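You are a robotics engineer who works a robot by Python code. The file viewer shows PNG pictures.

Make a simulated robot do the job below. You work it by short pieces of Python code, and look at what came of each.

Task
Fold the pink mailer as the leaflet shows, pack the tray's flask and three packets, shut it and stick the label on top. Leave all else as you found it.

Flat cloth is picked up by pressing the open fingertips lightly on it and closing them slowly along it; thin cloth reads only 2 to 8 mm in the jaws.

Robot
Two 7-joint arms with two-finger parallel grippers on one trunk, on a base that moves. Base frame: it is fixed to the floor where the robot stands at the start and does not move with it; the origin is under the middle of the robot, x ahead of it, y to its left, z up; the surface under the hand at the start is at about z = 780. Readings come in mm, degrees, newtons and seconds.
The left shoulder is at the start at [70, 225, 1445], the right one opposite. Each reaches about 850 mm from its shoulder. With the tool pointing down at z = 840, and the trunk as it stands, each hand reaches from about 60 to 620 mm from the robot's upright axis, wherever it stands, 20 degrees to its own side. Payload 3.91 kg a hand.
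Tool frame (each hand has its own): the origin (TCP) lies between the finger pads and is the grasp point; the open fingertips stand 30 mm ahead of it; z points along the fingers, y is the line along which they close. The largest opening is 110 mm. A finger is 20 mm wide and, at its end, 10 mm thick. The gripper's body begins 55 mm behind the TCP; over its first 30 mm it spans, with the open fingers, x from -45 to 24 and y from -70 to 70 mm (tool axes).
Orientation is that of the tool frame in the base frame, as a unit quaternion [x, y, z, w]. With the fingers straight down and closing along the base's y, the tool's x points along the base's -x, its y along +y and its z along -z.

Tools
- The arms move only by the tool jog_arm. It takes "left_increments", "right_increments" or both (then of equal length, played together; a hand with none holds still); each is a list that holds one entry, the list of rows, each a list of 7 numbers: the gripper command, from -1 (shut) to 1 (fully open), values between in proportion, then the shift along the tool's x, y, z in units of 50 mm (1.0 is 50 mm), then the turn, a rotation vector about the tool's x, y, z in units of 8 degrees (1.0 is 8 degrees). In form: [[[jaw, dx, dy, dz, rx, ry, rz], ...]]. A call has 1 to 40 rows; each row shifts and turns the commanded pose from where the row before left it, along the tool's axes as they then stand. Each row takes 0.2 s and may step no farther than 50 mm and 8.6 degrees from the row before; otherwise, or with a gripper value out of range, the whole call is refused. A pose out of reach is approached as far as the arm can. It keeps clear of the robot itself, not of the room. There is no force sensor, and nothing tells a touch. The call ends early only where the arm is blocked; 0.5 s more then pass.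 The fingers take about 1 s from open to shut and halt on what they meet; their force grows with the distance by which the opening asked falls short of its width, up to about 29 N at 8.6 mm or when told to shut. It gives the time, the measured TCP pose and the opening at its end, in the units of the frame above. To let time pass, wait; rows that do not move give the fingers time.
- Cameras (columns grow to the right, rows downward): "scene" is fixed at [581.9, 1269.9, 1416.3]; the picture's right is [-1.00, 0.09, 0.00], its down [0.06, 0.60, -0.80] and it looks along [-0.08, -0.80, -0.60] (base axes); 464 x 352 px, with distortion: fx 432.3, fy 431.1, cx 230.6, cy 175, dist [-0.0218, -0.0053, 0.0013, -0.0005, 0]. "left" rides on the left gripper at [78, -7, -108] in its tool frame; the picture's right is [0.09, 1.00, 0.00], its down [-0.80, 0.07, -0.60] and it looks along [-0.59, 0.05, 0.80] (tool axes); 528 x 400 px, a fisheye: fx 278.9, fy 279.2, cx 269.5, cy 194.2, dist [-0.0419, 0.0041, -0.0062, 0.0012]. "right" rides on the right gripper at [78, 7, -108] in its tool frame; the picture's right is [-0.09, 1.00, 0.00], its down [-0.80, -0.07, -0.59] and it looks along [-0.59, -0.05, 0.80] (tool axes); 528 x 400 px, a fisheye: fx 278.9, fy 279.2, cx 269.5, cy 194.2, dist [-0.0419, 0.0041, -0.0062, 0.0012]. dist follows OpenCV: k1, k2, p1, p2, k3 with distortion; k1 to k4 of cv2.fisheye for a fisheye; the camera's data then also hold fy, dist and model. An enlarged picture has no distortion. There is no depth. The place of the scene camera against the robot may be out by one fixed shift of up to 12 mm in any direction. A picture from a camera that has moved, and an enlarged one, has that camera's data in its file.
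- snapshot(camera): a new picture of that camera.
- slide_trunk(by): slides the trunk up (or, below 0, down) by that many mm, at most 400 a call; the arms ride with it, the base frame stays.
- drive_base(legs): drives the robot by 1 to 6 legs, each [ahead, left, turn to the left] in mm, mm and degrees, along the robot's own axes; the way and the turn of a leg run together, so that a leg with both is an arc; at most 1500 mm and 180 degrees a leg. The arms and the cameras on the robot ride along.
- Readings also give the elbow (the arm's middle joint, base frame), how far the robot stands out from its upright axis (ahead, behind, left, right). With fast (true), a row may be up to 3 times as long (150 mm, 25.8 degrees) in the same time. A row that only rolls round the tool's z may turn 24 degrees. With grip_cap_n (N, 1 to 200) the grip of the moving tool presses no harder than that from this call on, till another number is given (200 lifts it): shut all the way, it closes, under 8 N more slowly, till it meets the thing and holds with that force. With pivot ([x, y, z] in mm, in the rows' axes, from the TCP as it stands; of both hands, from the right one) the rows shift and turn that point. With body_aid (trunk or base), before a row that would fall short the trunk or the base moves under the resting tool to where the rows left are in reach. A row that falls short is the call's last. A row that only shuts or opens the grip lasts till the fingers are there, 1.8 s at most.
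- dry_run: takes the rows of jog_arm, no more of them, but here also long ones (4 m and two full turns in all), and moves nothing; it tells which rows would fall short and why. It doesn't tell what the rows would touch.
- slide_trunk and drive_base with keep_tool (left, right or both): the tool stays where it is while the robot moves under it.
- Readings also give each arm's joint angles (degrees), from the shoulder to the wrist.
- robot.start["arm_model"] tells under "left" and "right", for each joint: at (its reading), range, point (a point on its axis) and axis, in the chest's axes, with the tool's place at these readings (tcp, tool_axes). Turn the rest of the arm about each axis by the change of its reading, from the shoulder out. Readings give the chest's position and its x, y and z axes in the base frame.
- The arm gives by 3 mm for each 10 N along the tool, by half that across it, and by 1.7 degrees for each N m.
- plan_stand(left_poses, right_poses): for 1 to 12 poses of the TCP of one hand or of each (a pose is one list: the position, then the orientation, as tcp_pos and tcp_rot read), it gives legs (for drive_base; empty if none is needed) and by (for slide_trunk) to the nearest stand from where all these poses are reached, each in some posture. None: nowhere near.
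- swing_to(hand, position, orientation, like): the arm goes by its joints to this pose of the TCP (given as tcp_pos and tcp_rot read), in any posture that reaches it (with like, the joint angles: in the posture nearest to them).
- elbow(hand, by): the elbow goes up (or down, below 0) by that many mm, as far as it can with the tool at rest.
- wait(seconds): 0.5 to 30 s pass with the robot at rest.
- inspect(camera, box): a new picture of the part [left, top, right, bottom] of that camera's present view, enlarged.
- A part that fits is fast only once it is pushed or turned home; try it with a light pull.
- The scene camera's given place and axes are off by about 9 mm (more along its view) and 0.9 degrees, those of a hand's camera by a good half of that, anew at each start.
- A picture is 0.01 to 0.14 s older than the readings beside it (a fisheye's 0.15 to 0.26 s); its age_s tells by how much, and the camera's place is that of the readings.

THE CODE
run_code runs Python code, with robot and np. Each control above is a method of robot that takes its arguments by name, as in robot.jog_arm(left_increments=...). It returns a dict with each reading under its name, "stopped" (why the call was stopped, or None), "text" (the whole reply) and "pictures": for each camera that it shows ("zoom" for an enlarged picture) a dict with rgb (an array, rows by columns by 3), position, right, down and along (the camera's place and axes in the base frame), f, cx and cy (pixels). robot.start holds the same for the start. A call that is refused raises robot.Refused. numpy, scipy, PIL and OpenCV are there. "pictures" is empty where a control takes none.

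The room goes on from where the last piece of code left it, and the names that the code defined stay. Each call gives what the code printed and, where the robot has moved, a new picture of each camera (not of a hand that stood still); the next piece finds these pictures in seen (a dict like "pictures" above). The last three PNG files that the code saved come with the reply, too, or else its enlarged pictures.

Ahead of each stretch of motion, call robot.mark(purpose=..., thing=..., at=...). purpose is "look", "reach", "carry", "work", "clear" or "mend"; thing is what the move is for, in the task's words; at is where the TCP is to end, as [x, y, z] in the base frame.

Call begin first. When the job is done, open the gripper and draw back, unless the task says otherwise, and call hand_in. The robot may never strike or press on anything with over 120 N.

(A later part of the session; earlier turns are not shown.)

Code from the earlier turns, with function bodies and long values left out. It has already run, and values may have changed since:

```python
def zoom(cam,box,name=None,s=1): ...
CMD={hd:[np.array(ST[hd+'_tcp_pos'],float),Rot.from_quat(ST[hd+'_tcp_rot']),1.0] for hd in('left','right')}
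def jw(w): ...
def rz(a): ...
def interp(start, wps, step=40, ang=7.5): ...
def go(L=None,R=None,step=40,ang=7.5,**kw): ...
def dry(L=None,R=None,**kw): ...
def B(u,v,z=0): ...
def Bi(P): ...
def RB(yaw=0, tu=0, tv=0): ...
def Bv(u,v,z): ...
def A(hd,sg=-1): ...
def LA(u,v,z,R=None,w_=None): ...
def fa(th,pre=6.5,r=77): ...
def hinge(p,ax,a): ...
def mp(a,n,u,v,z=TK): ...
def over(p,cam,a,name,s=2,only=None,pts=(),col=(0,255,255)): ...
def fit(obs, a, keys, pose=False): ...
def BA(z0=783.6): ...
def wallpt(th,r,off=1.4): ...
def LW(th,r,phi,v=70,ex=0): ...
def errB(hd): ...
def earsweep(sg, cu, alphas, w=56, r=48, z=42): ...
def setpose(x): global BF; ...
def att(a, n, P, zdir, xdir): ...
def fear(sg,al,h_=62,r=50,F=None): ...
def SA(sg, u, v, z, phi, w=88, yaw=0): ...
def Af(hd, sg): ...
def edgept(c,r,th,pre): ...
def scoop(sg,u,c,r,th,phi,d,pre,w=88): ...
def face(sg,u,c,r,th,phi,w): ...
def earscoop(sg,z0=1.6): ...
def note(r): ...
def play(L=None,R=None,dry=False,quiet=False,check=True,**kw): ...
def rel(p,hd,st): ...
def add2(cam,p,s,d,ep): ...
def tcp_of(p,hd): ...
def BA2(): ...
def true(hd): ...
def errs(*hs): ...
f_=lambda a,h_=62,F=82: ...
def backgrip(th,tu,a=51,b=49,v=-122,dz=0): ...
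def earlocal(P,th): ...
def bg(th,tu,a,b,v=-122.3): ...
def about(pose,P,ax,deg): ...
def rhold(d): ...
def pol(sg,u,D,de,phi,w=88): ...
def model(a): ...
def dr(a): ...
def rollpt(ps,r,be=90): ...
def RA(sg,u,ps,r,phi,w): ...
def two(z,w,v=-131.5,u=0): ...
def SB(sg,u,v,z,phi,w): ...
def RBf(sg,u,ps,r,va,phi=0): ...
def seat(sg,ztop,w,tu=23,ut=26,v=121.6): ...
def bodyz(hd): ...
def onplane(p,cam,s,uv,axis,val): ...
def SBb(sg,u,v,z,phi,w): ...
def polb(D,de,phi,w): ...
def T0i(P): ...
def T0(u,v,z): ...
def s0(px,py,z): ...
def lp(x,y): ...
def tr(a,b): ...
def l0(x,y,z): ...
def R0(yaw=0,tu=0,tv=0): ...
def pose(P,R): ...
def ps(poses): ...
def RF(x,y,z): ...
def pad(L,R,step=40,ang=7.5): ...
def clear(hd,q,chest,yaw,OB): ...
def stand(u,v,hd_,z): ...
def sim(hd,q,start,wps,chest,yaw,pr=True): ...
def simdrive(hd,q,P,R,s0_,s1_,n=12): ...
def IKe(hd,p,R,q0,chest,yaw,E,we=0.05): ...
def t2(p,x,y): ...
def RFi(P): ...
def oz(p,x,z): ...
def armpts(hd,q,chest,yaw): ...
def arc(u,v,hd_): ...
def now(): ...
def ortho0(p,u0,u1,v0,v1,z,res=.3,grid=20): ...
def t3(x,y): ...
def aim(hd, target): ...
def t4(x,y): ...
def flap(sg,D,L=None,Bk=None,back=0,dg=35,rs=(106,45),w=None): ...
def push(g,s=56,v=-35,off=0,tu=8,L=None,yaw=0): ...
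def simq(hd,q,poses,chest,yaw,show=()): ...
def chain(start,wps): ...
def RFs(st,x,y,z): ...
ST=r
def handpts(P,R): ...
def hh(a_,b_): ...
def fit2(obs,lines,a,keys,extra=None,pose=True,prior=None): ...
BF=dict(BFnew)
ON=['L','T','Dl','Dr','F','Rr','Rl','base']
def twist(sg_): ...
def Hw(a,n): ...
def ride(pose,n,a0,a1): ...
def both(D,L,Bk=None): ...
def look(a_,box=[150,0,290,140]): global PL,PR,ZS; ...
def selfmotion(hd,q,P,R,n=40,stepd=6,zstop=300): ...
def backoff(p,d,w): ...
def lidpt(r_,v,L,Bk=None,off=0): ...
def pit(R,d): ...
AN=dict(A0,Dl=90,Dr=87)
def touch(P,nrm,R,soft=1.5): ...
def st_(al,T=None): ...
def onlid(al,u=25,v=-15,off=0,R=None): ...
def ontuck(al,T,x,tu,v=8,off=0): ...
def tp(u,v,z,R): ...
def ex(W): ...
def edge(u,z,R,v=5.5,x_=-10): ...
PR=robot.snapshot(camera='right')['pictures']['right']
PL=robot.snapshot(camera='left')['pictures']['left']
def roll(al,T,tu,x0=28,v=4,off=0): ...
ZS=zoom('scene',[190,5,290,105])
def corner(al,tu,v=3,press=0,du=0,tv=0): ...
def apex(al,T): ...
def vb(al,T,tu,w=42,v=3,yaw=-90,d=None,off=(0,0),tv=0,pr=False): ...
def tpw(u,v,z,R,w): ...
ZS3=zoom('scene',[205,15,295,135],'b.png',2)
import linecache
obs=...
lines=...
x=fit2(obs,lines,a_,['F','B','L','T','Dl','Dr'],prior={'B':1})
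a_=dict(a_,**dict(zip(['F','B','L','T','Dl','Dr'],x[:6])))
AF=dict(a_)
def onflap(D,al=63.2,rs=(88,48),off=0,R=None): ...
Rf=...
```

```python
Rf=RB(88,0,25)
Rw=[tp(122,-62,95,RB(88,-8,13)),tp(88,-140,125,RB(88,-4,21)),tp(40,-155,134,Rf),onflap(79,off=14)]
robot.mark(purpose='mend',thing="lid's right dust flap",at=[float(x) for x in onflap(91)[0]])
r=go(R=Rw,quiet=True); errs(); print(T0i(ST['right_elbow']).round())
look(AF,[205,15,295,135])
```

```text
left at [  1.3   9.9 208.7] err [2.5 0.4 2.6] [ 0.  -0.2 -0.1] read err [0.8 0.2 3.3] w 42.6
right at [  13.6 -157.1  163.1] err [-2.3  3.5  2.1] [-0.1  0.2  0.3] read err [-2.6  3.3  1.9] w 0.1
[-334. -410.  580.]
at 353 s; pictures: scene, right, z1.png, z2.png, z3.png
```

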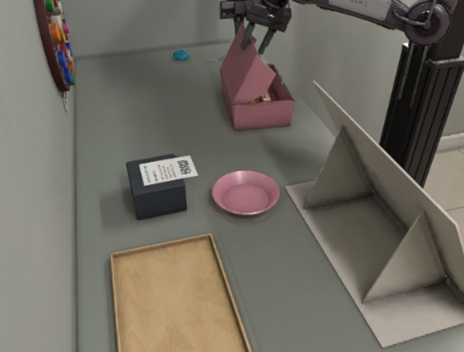

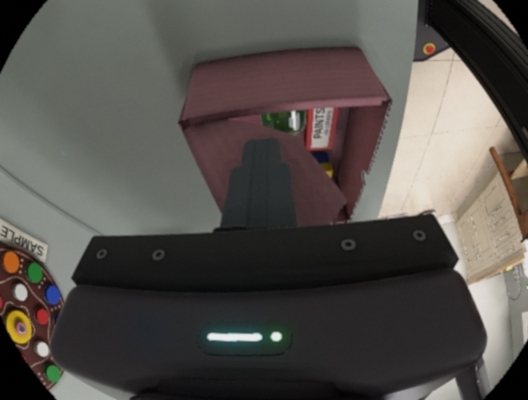

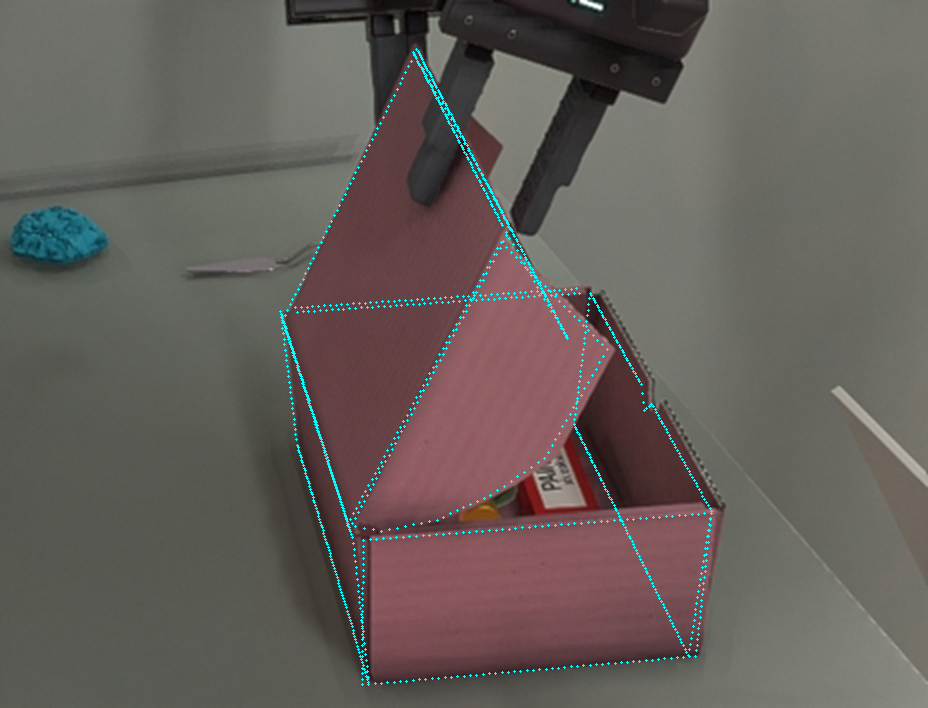

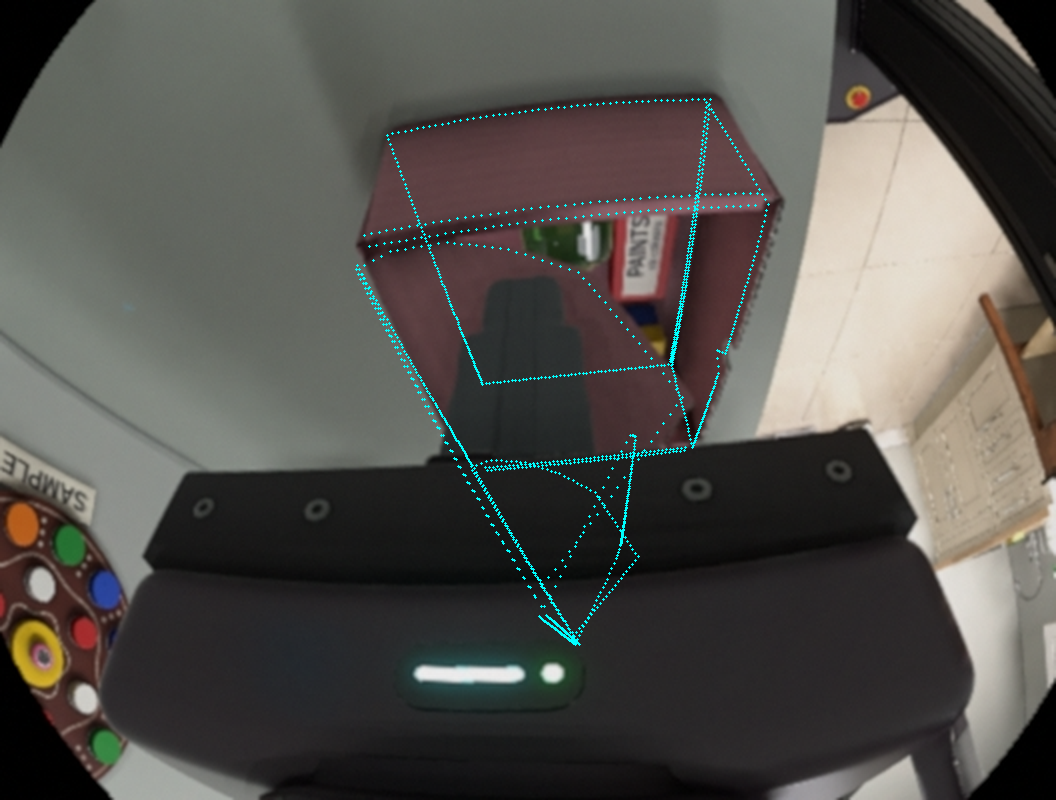

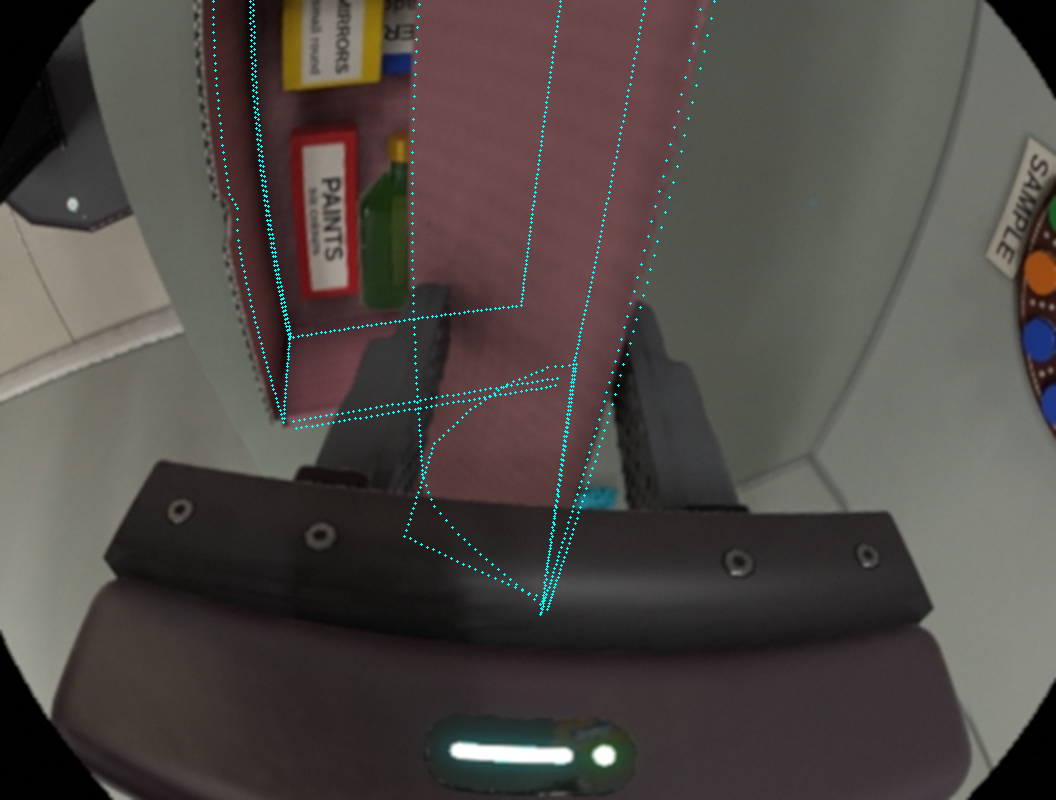

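```python
ZR=zoom('right',[170,75,290,165],'a.png',2)
print(ZR['rgb'].shape)
```

```text
(528, 528, 3)
at 353 s; pictures: a.png
```

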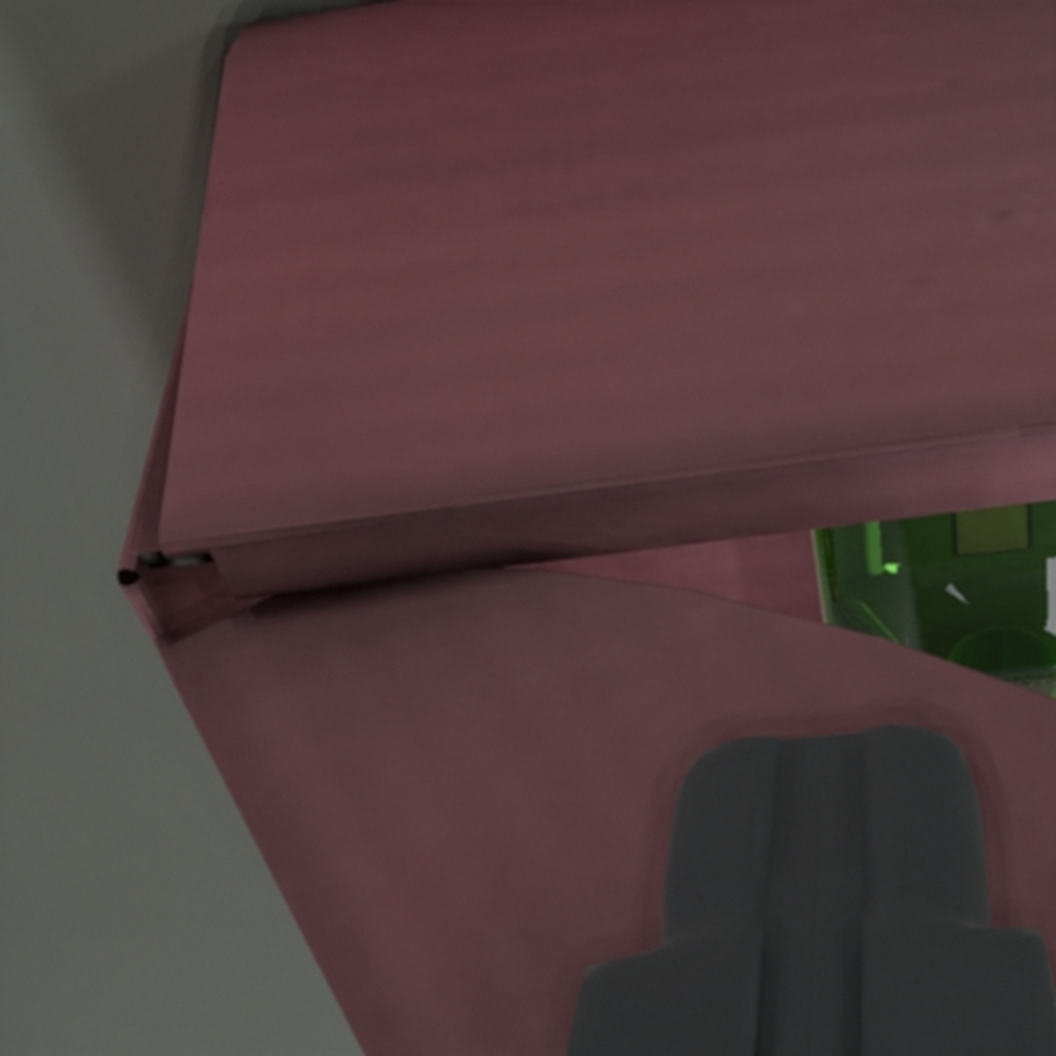

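```python
obs=[(ZR,'right',2,(232,42),'Sr',81,-125.5),(ZR,'right',2,(160,547),'Sr',81,-204),(PR,'right',2,(717,98),'Sr',-81,-125.5),(PR,'right',2,(776,196),'Sr',-81,-204),(PR,'right',2,(693,400),'Dr',281,-182),(ZR,'right',2,(168,643),'Dr',158.5,-114),
     (ZS,'scene',2,(373,681),'Sl',81,125.5),(ZS,'scene',2,(700,654),'Sl',-81,125.5),(ZS,'scene',2,(415,47),'L',312,-114),(ZS,'scene',2,(507,226),'L',312,114),(ZS,'scene',2,(614,350),'Dl',281,182),(ZS,'scene',2,(502,147),'Dr',281,-182),(ZS,'scene',2,(722,508),'F',-156,123),(ZS,'scene',2,(599,295),'F',-156,-123)]
lines=[(PR,'right',2,[(610,305),(660,362)],'Dr',(224,-182,0),(281,-182,0)),(PL,'left',2,[(200,5),(213,130),(243,290)],'F',(-156,123),(-156,-123)),(PL,'left',2,[(411,30),(408,250)],'T',(383,-90,0),(383,90,0))]
x=fit2(obs,lines,AF,['F','B','L','T','Dl','Dr','Sr'],prior={'B':1,'Sr':2})
setpose(x); AN.update(F=x[0],B=x[1]); AF=dict(AF,**dict(zip(['F','B','L','T','Dl','Dr','Sr'],x[:7]))); print('alpha',180-x[1]-x[2])
errs()
P_,R_=true('right'); print('tip edge',Bi(P_+R_.apply([-10,0,30])).round(1),[ (D,mp(dict(AF,Dr=D),'Dr',245.5,-162,0).round(1)) for D in (AF['Dr'],92)])
P_,R_=true('left'); print('fingers',[Bi(P_+R_.apply([0,s*21.3,30])).round(1) for s in(-1,1)], apex(180-x[1]-x[2],x[3])[0].round(1))
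over(PR,'right',AF,'a.png',2,only=['Sr','Dr','F','L'])
```

```text
{'F': 86.5, 'B': 84.8, 'L': 30.3, 'T': 126.2, 'Dl': 77.5, 'Dr': 81.1, 'Sr': 88.8, 'du': -4.3, 'dv': -2.2, 'dth': -0.2} res [ 3. -5. -4.  1.  5. -1.  3.  3.  1.  6. -4. 11. -4. -0.  2. -1.  3. -4.
  3. -4.  0. -0.  1. -5. -4.  1. -1. -4.  7.  3.  2. -2. -5. -1.  1.  0.
  4.]
{'O': array([405.6, 134.6, 780.5]), 'TH': np.float64(3.2676330440826566)}
alpha 64.91701126904667
left at [  5.6  12.1 208.7] err [2.5 0.4 2.6] [ 0.  -0.2 -0.1] read err [0.8 0.2 3.3] w 42.6
right at [  18.6 -154.9  163.1] err [-2.4  3.4  2.1] [-0.1  0.2  0.3] read err [-2.6  3.3  1.9] w 0.1
tip edge [  18.6 -133.1  140.1] [(np.float64(81.1445711854798), array([   6.1, -122.8,  139.3])), (92, array([   5.3, -113.7,  138.9]))]
fingers [array([ -3.8,   7.4, 173.4]), array([ 36.1,   8.5, 188.3])] [ 20.7   0.  222.6]
at 353 s; pictures: a.png
```

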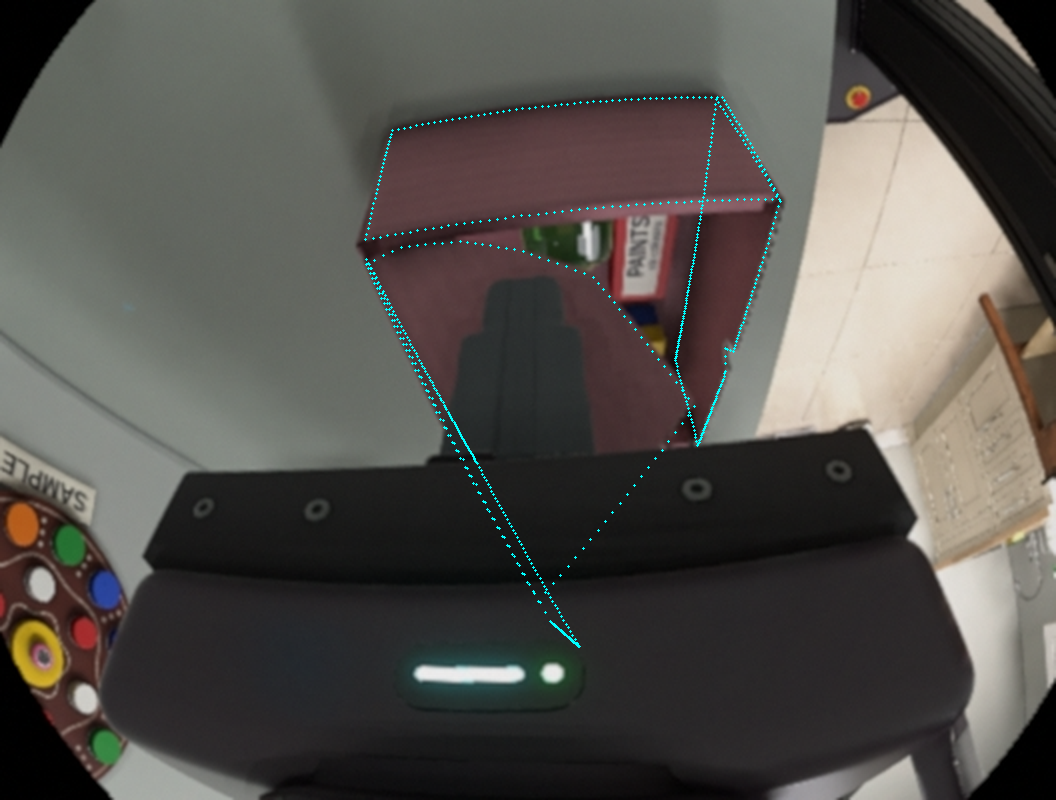

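```python
def dB(hd,du,dv,dz,base=None):
    p=base or CMD[hd]; return (p[0]+rz(BF['TH']).apply([du,dv,dz]),p[1],p[2])
Rw=[dB('right',-11,10,-1)+(1,),dB('right',-12.6,20,-1)+(2,),dB('right',-16.7,20,-6.6)+(3,)]
Lw=[dB('left',0,0,0)+(3,),dB('left',-7,0,-6)+(3,)]
robot.mark(purpose='mend',thing="lid's right dust flap",at=[float(x) for x in Rw[-1][0]])
r=go(L=Lw,R=Rw,quiet=True); errs()
look(dict(AF,L=AF['L']+4,Dr=92),[205,15,295,135])
ZR=zoom('right',[170,75,290,165],'z3.png',2)
```

```text
left at [ -3.3  11.9 201.7] err [0.7 0.2 1.6] [0.1 0.1 0. ] read err [-0.4 -1.1  0.6] w 42.0
right at [   4.  -137.   154.6] err [-0.2  1.3  0.2] [-0.2  0.2  0.2] read err [-0.7  0.4 -0.2] w 0.1
at 355 s; pictures: scene, right, left, z1.png, z2.png, z3.png
```

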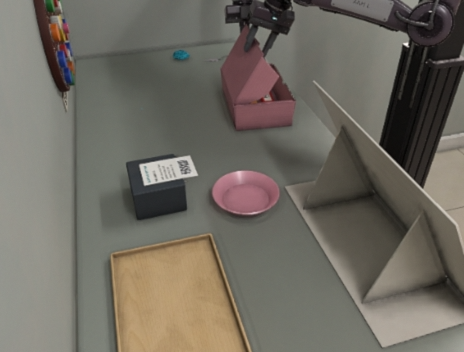

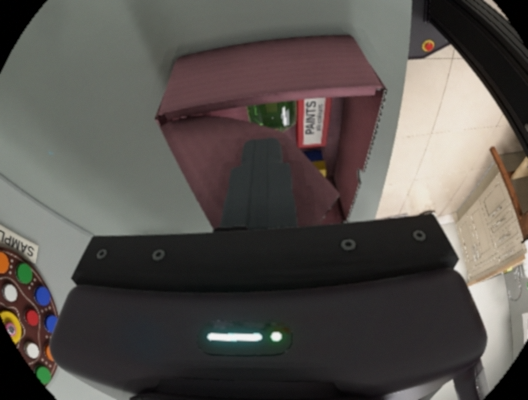

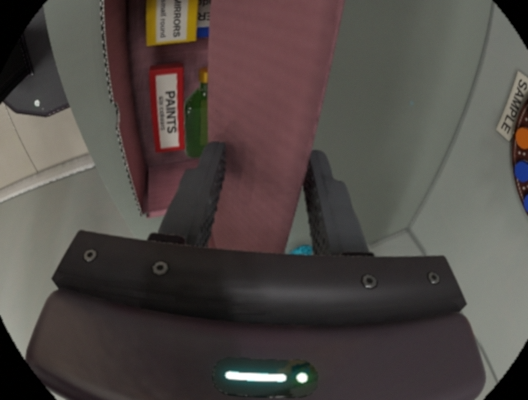

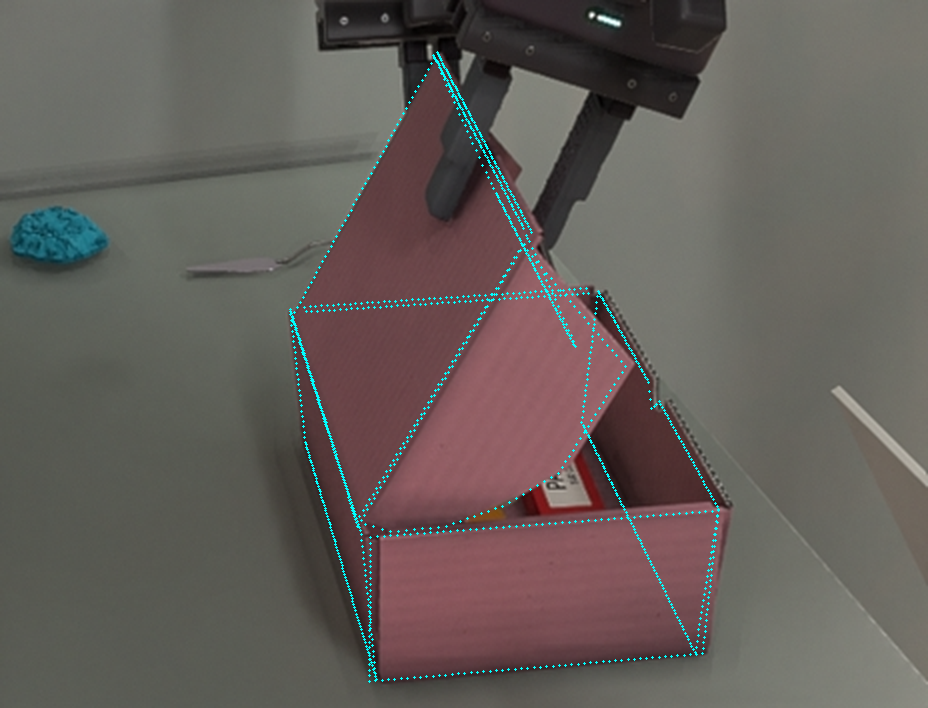

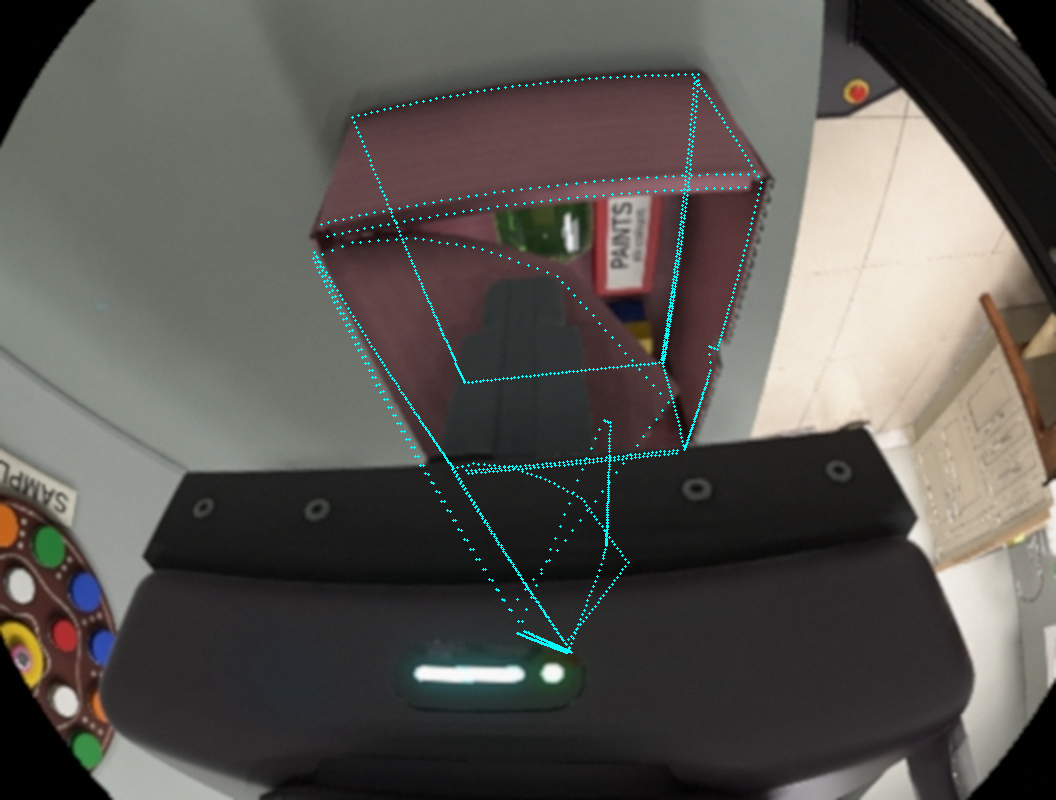

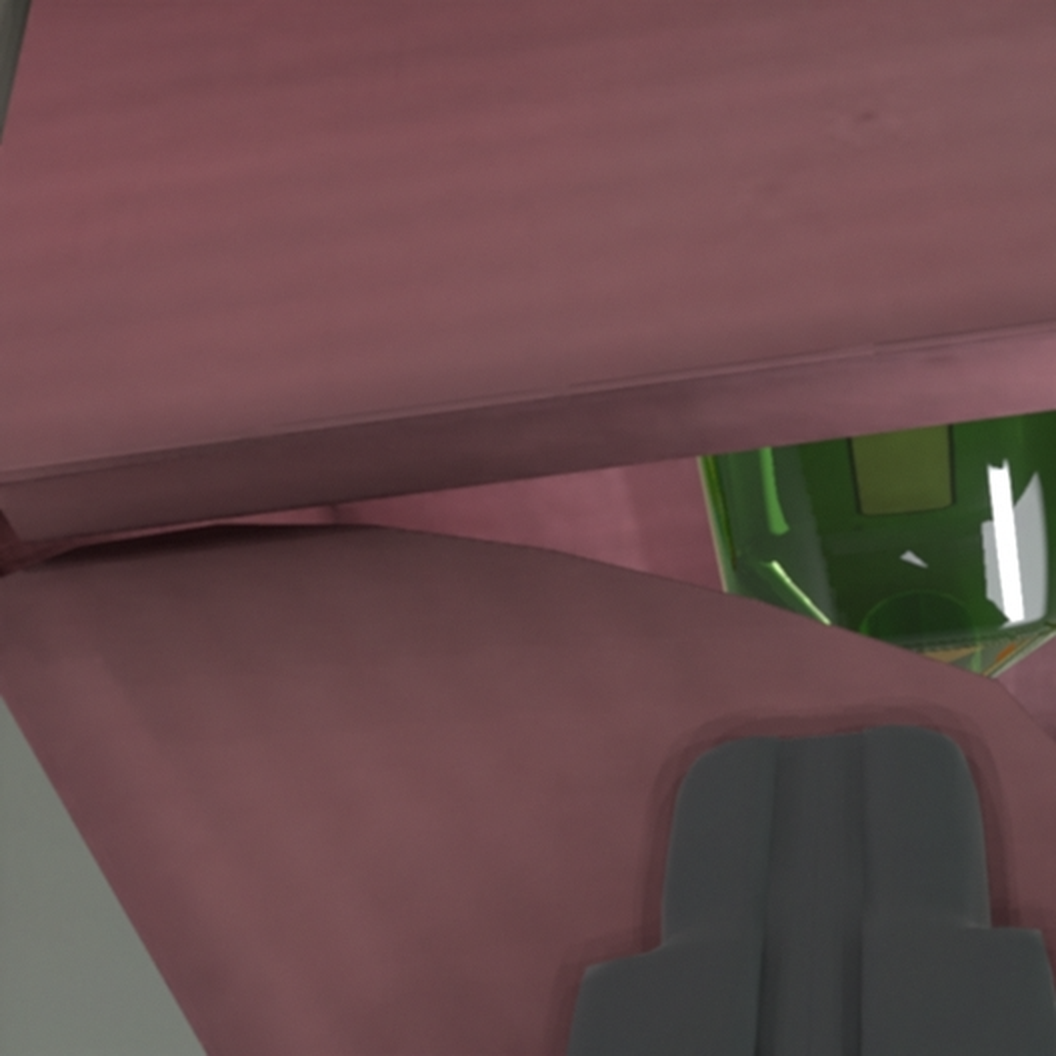

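```python
HG=np.array([85.,0,80.5])
def arcd(P,deg):
    r_=P-HG; c,s=np.cos(np.radians(deg)),np.sin(np.radians(deg))
    return np.array([r_[0]*c-r_[2]*s-r_[0],0,r_[0]*s+r_[2]*c-r_[2]])
P_,R_=true('left'); P2=max([Bi(P_+R_.apply([0,s*21,30])) for s in(-1,1)],key=lambda p:p[0])
P_,R_=true('right'); PF=Bi(P_+R_.apply([-10,0,30])); print(P2.round(1),PF.round(1),np.degrees(np.arctan2(P2[2]-HG[2],HG[0]-P2[0])))
Lw=[dB('left',*(arcd(P2,g)+[0,0,-.1*g]))+(2,) for g in (5,10,15)]; Rw=[dB('right',*arcd(PF,g))+(2,) for g in (5,10,15)]
print([arcd(P2,g).round(1) for g in (5,10,15)])
robot.mark(purpose='work',thing='lid',at=[float(x) for x in Lw[-1][0]])
r=go(L=Lw,R=Rw,quiet=True); errs(); print(T0i(ST['right_elbow']).round())
look(dict(AF,L=AF['L']+19,Dr=92,Dl=88,T=120),[205,15,295,135])
```

```text
[ 26.8   8.3 181.1] [   4.1 -115.3  131.6] 59.95886987897284
[array([-8.5,  0. , -5.5]), array([-16.6,   0. , -11.6]), array([-24.1,   0. , -18.5])]
left at [-24.2  10.2 182.8] err [ 3.7 -1.5  2.7] [-0.   0.1 -0.1] read err [ 0.7 -1.4  2.3] w 41.8
right at [  -5.9 -138.2  132.6] err [0.3 0.1 0.9] [-0.2  0.2  0.3] read err [-0.5  0.1  0.4] w 0.1
[-332. -405.  562.]
at 356 s; pictures: scene, right, left, z1.png, z2.png, z3.png
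```

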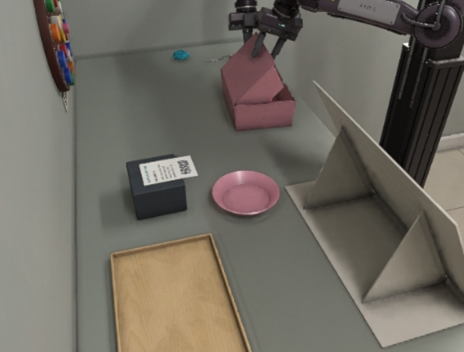

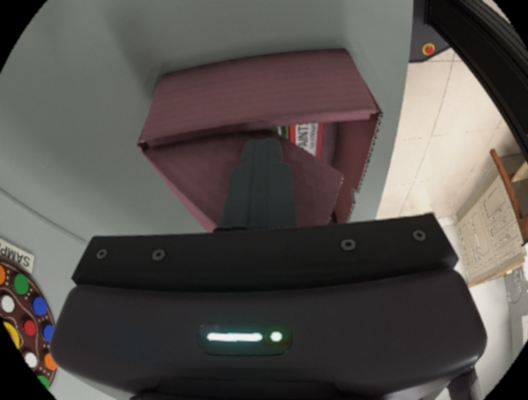

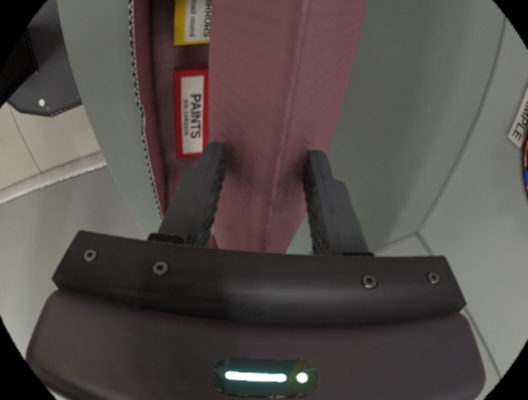

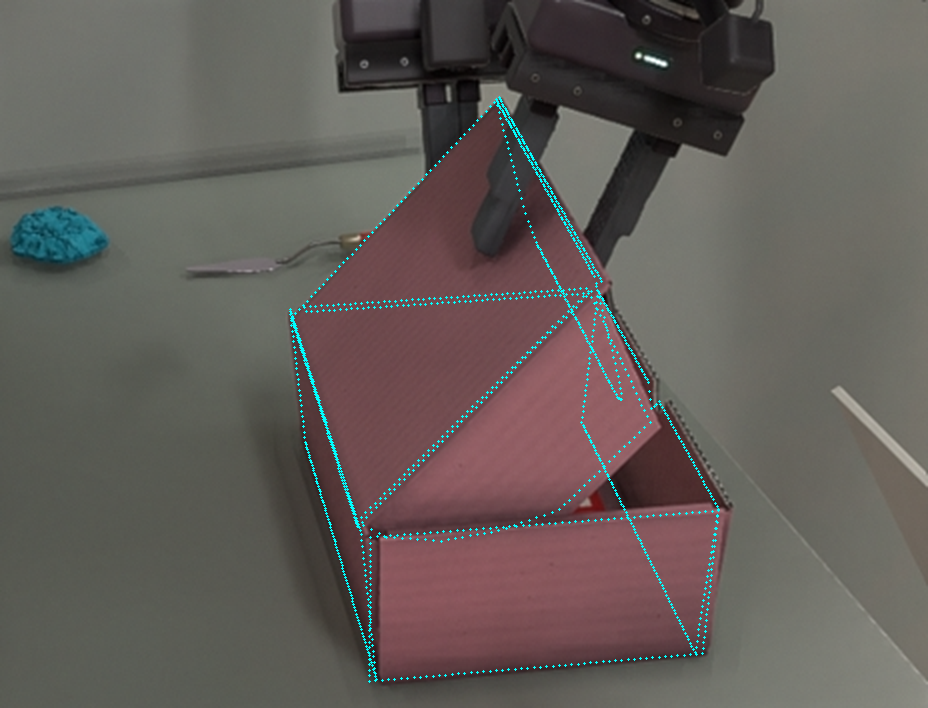

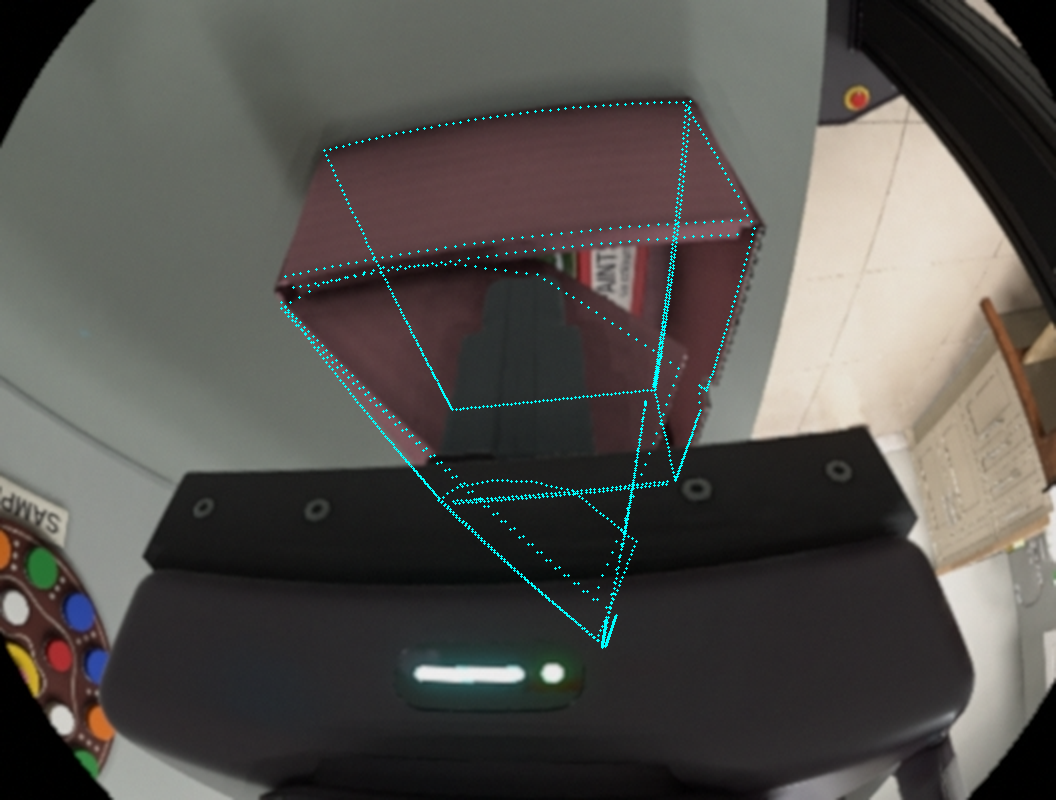

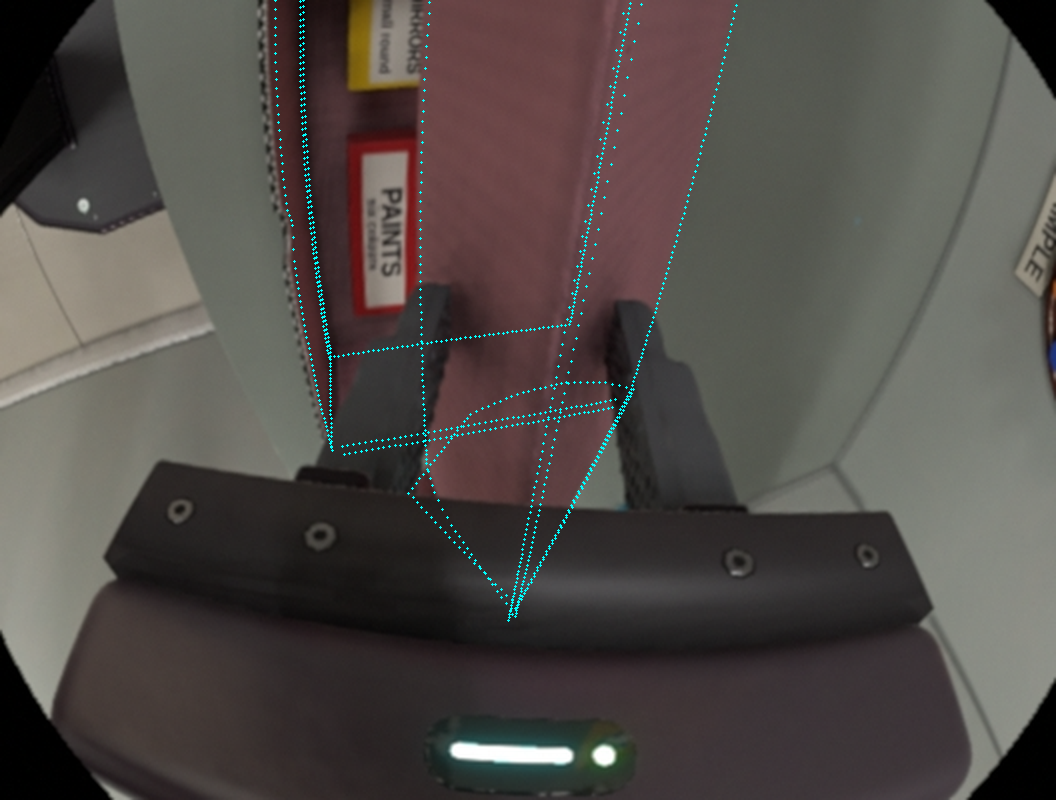

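```python
P_,R_=true('left'); P2=max([Bi(P_+R_.apply([0,s*21,30])) for s in(-1,1)],key=lambda p:p[0]); print(P2.round(1))
Lw=[dB('left',*arcd(P2,g))+(2,) for g in (4,8,12,16)]
Rw=[dB('right',-2,0,-3)+(2,),dB('right',-3,0,-5)+(2,),dB('right',-12,-28,12)+(4,)]
robot.mark(purpose='work',thing='lid',at=[float(x) for x in Lw[-1][0]])
r=go(L=Lw,R=Rw,quiet=True); errs(); print(T0i(ST['right_elbow']).round())
look(dict(AF,L=AF['L']+35,Dr=88,Dl=88,T=109),[205,35,305,135])
```

```text
[  5.8   6.6 162.2]
left at [-45.1  11.7 158.4] err [ 2.3 -0.1  3.3] [0.  0.1 0.1] read err [0.6 0.3 1.9] w 42.7
right at [ -18.1 -163.4  144.2] err [0.2 2.9 0.5] [-0.1  0.1  0.2] read err [-0.2  2.6  0.5] w 0.1
[-351. -421.  572.]
at 358 s; pictures: scene, right, left, z1.png, z2.png, z3.png
```

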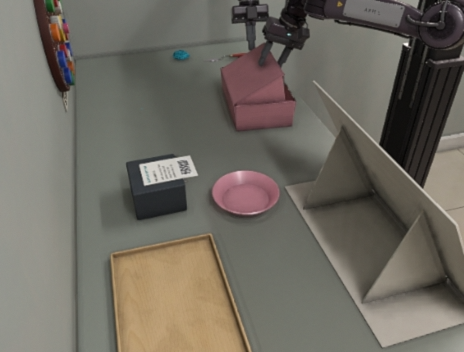

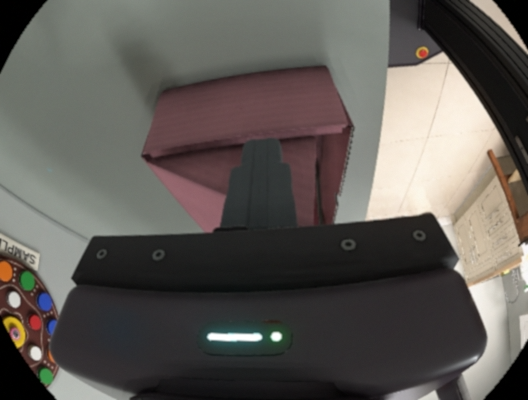

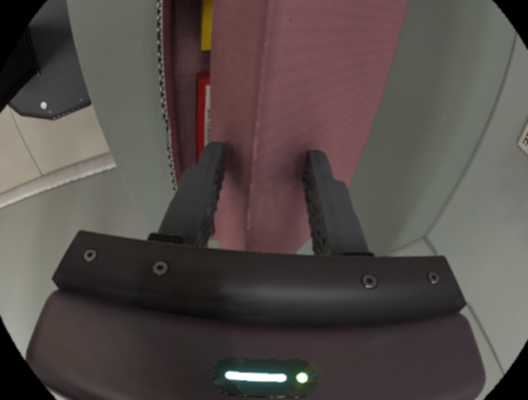

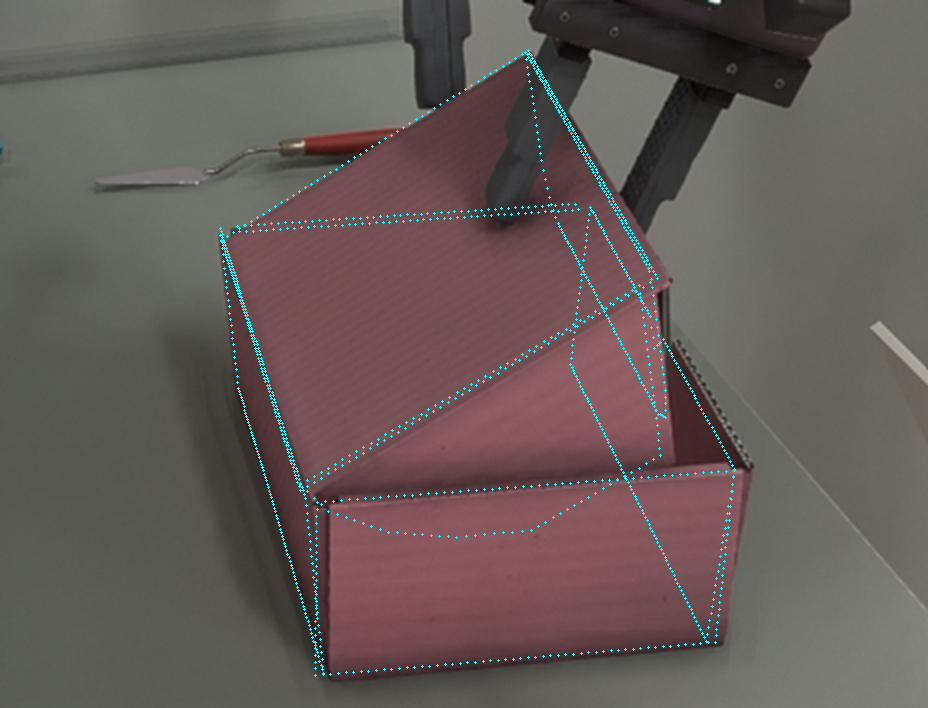

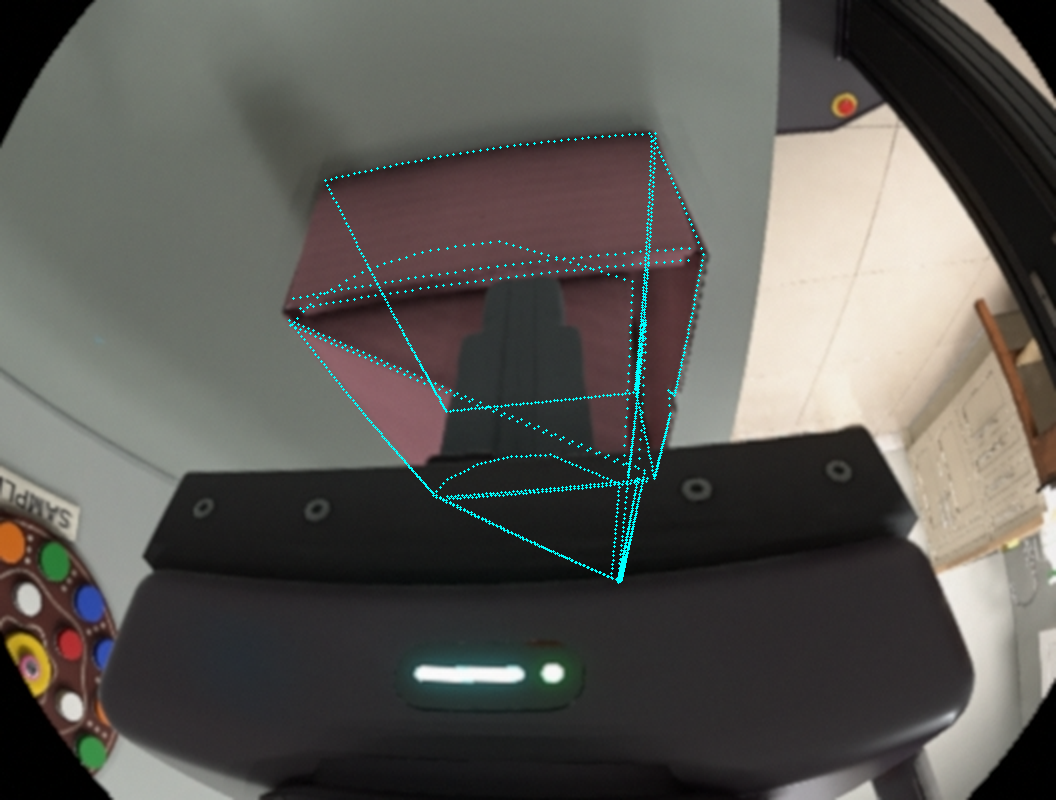

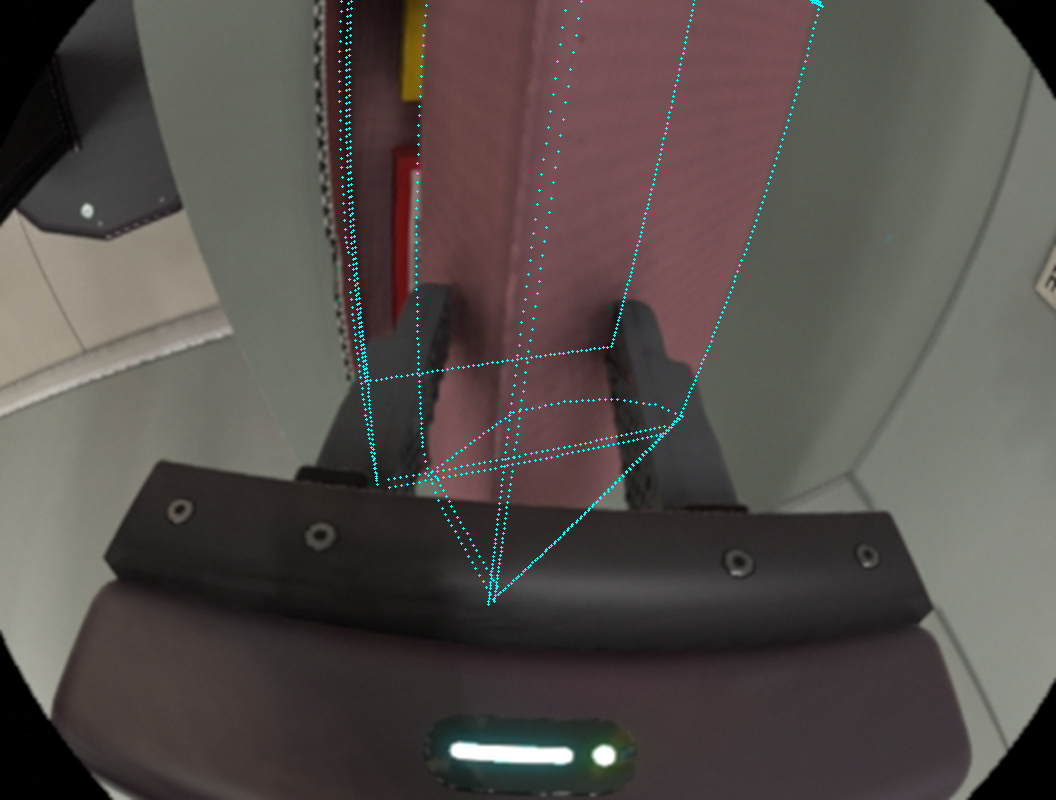

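```python
P_,R_=true('left'); P2=max([Bi(P_+R_.apply([0,s*21.2,30])) for s in(-1,1)],key=lambda p:p[0]); al0=np.degrees(np.arctan2(P2[2]-HG[2],HG[0]-P2[0])); print(P2.round(1),al0)
OFF=P_-CMD['left'][0]; sy=np.sign(rz(-BF['TH']).apply(R_.apply([0,1,0]))[0]); R0L=CMD['left'][1]
print('tool z',rz(-BF['TH']).apply(R0L.apply([0,0,1])).round(3),'tool y',rz(-BF['TH']).apply(R0L.apply([0,1,0])).round(3))
def rear(al,R,w,dz=0):
    P=P2+arcd(P2,al0-al)+[0,0,dz]
    return (B(*P)-R.apply([0,sy*w/2,30])-OFF,R,jw(w))
Lw=[rear(25,RB(-91,21,-7),42)+(2,),rear(20,RB(-91,21,-6),42)+(2,),rear(17,RB(-91,16,-5),60)+(2,),rear(14,RB(-91,10,-4),60)+(2,)]
robot.mark(purpose='work',thing='lid and its front tuck',at=[float(x) for x in Lw[-1][0]])
r=go(L=Lw,quiet=True); errs()
look(dict(AF,L=180-AF['B']-14,Dr=88,Dl=88,T=88),[205,35,305,135])
```

```text
[-14.9   8.1 137.9] 29.898659950821752
tool z [ 0.3 -0.1 -0.9] tool y [0.9 0.  0.3]
left at [-61.9   9.7 132.8] err [ 1.9 -0.7  3.6] [ 0.   0.1 -0.3] read err [-0.3 -0.8  0.9] w 60.7
right at [ -18.1 -163.4  143.6] err [ 0.1  2.9 -0.1] [-0.2  0.2  0.2] read err [-0.4  0.7 -0.2] w 0.1
at 360 s; pictures: scene, left, z1.png, z2.png, z3.png
```

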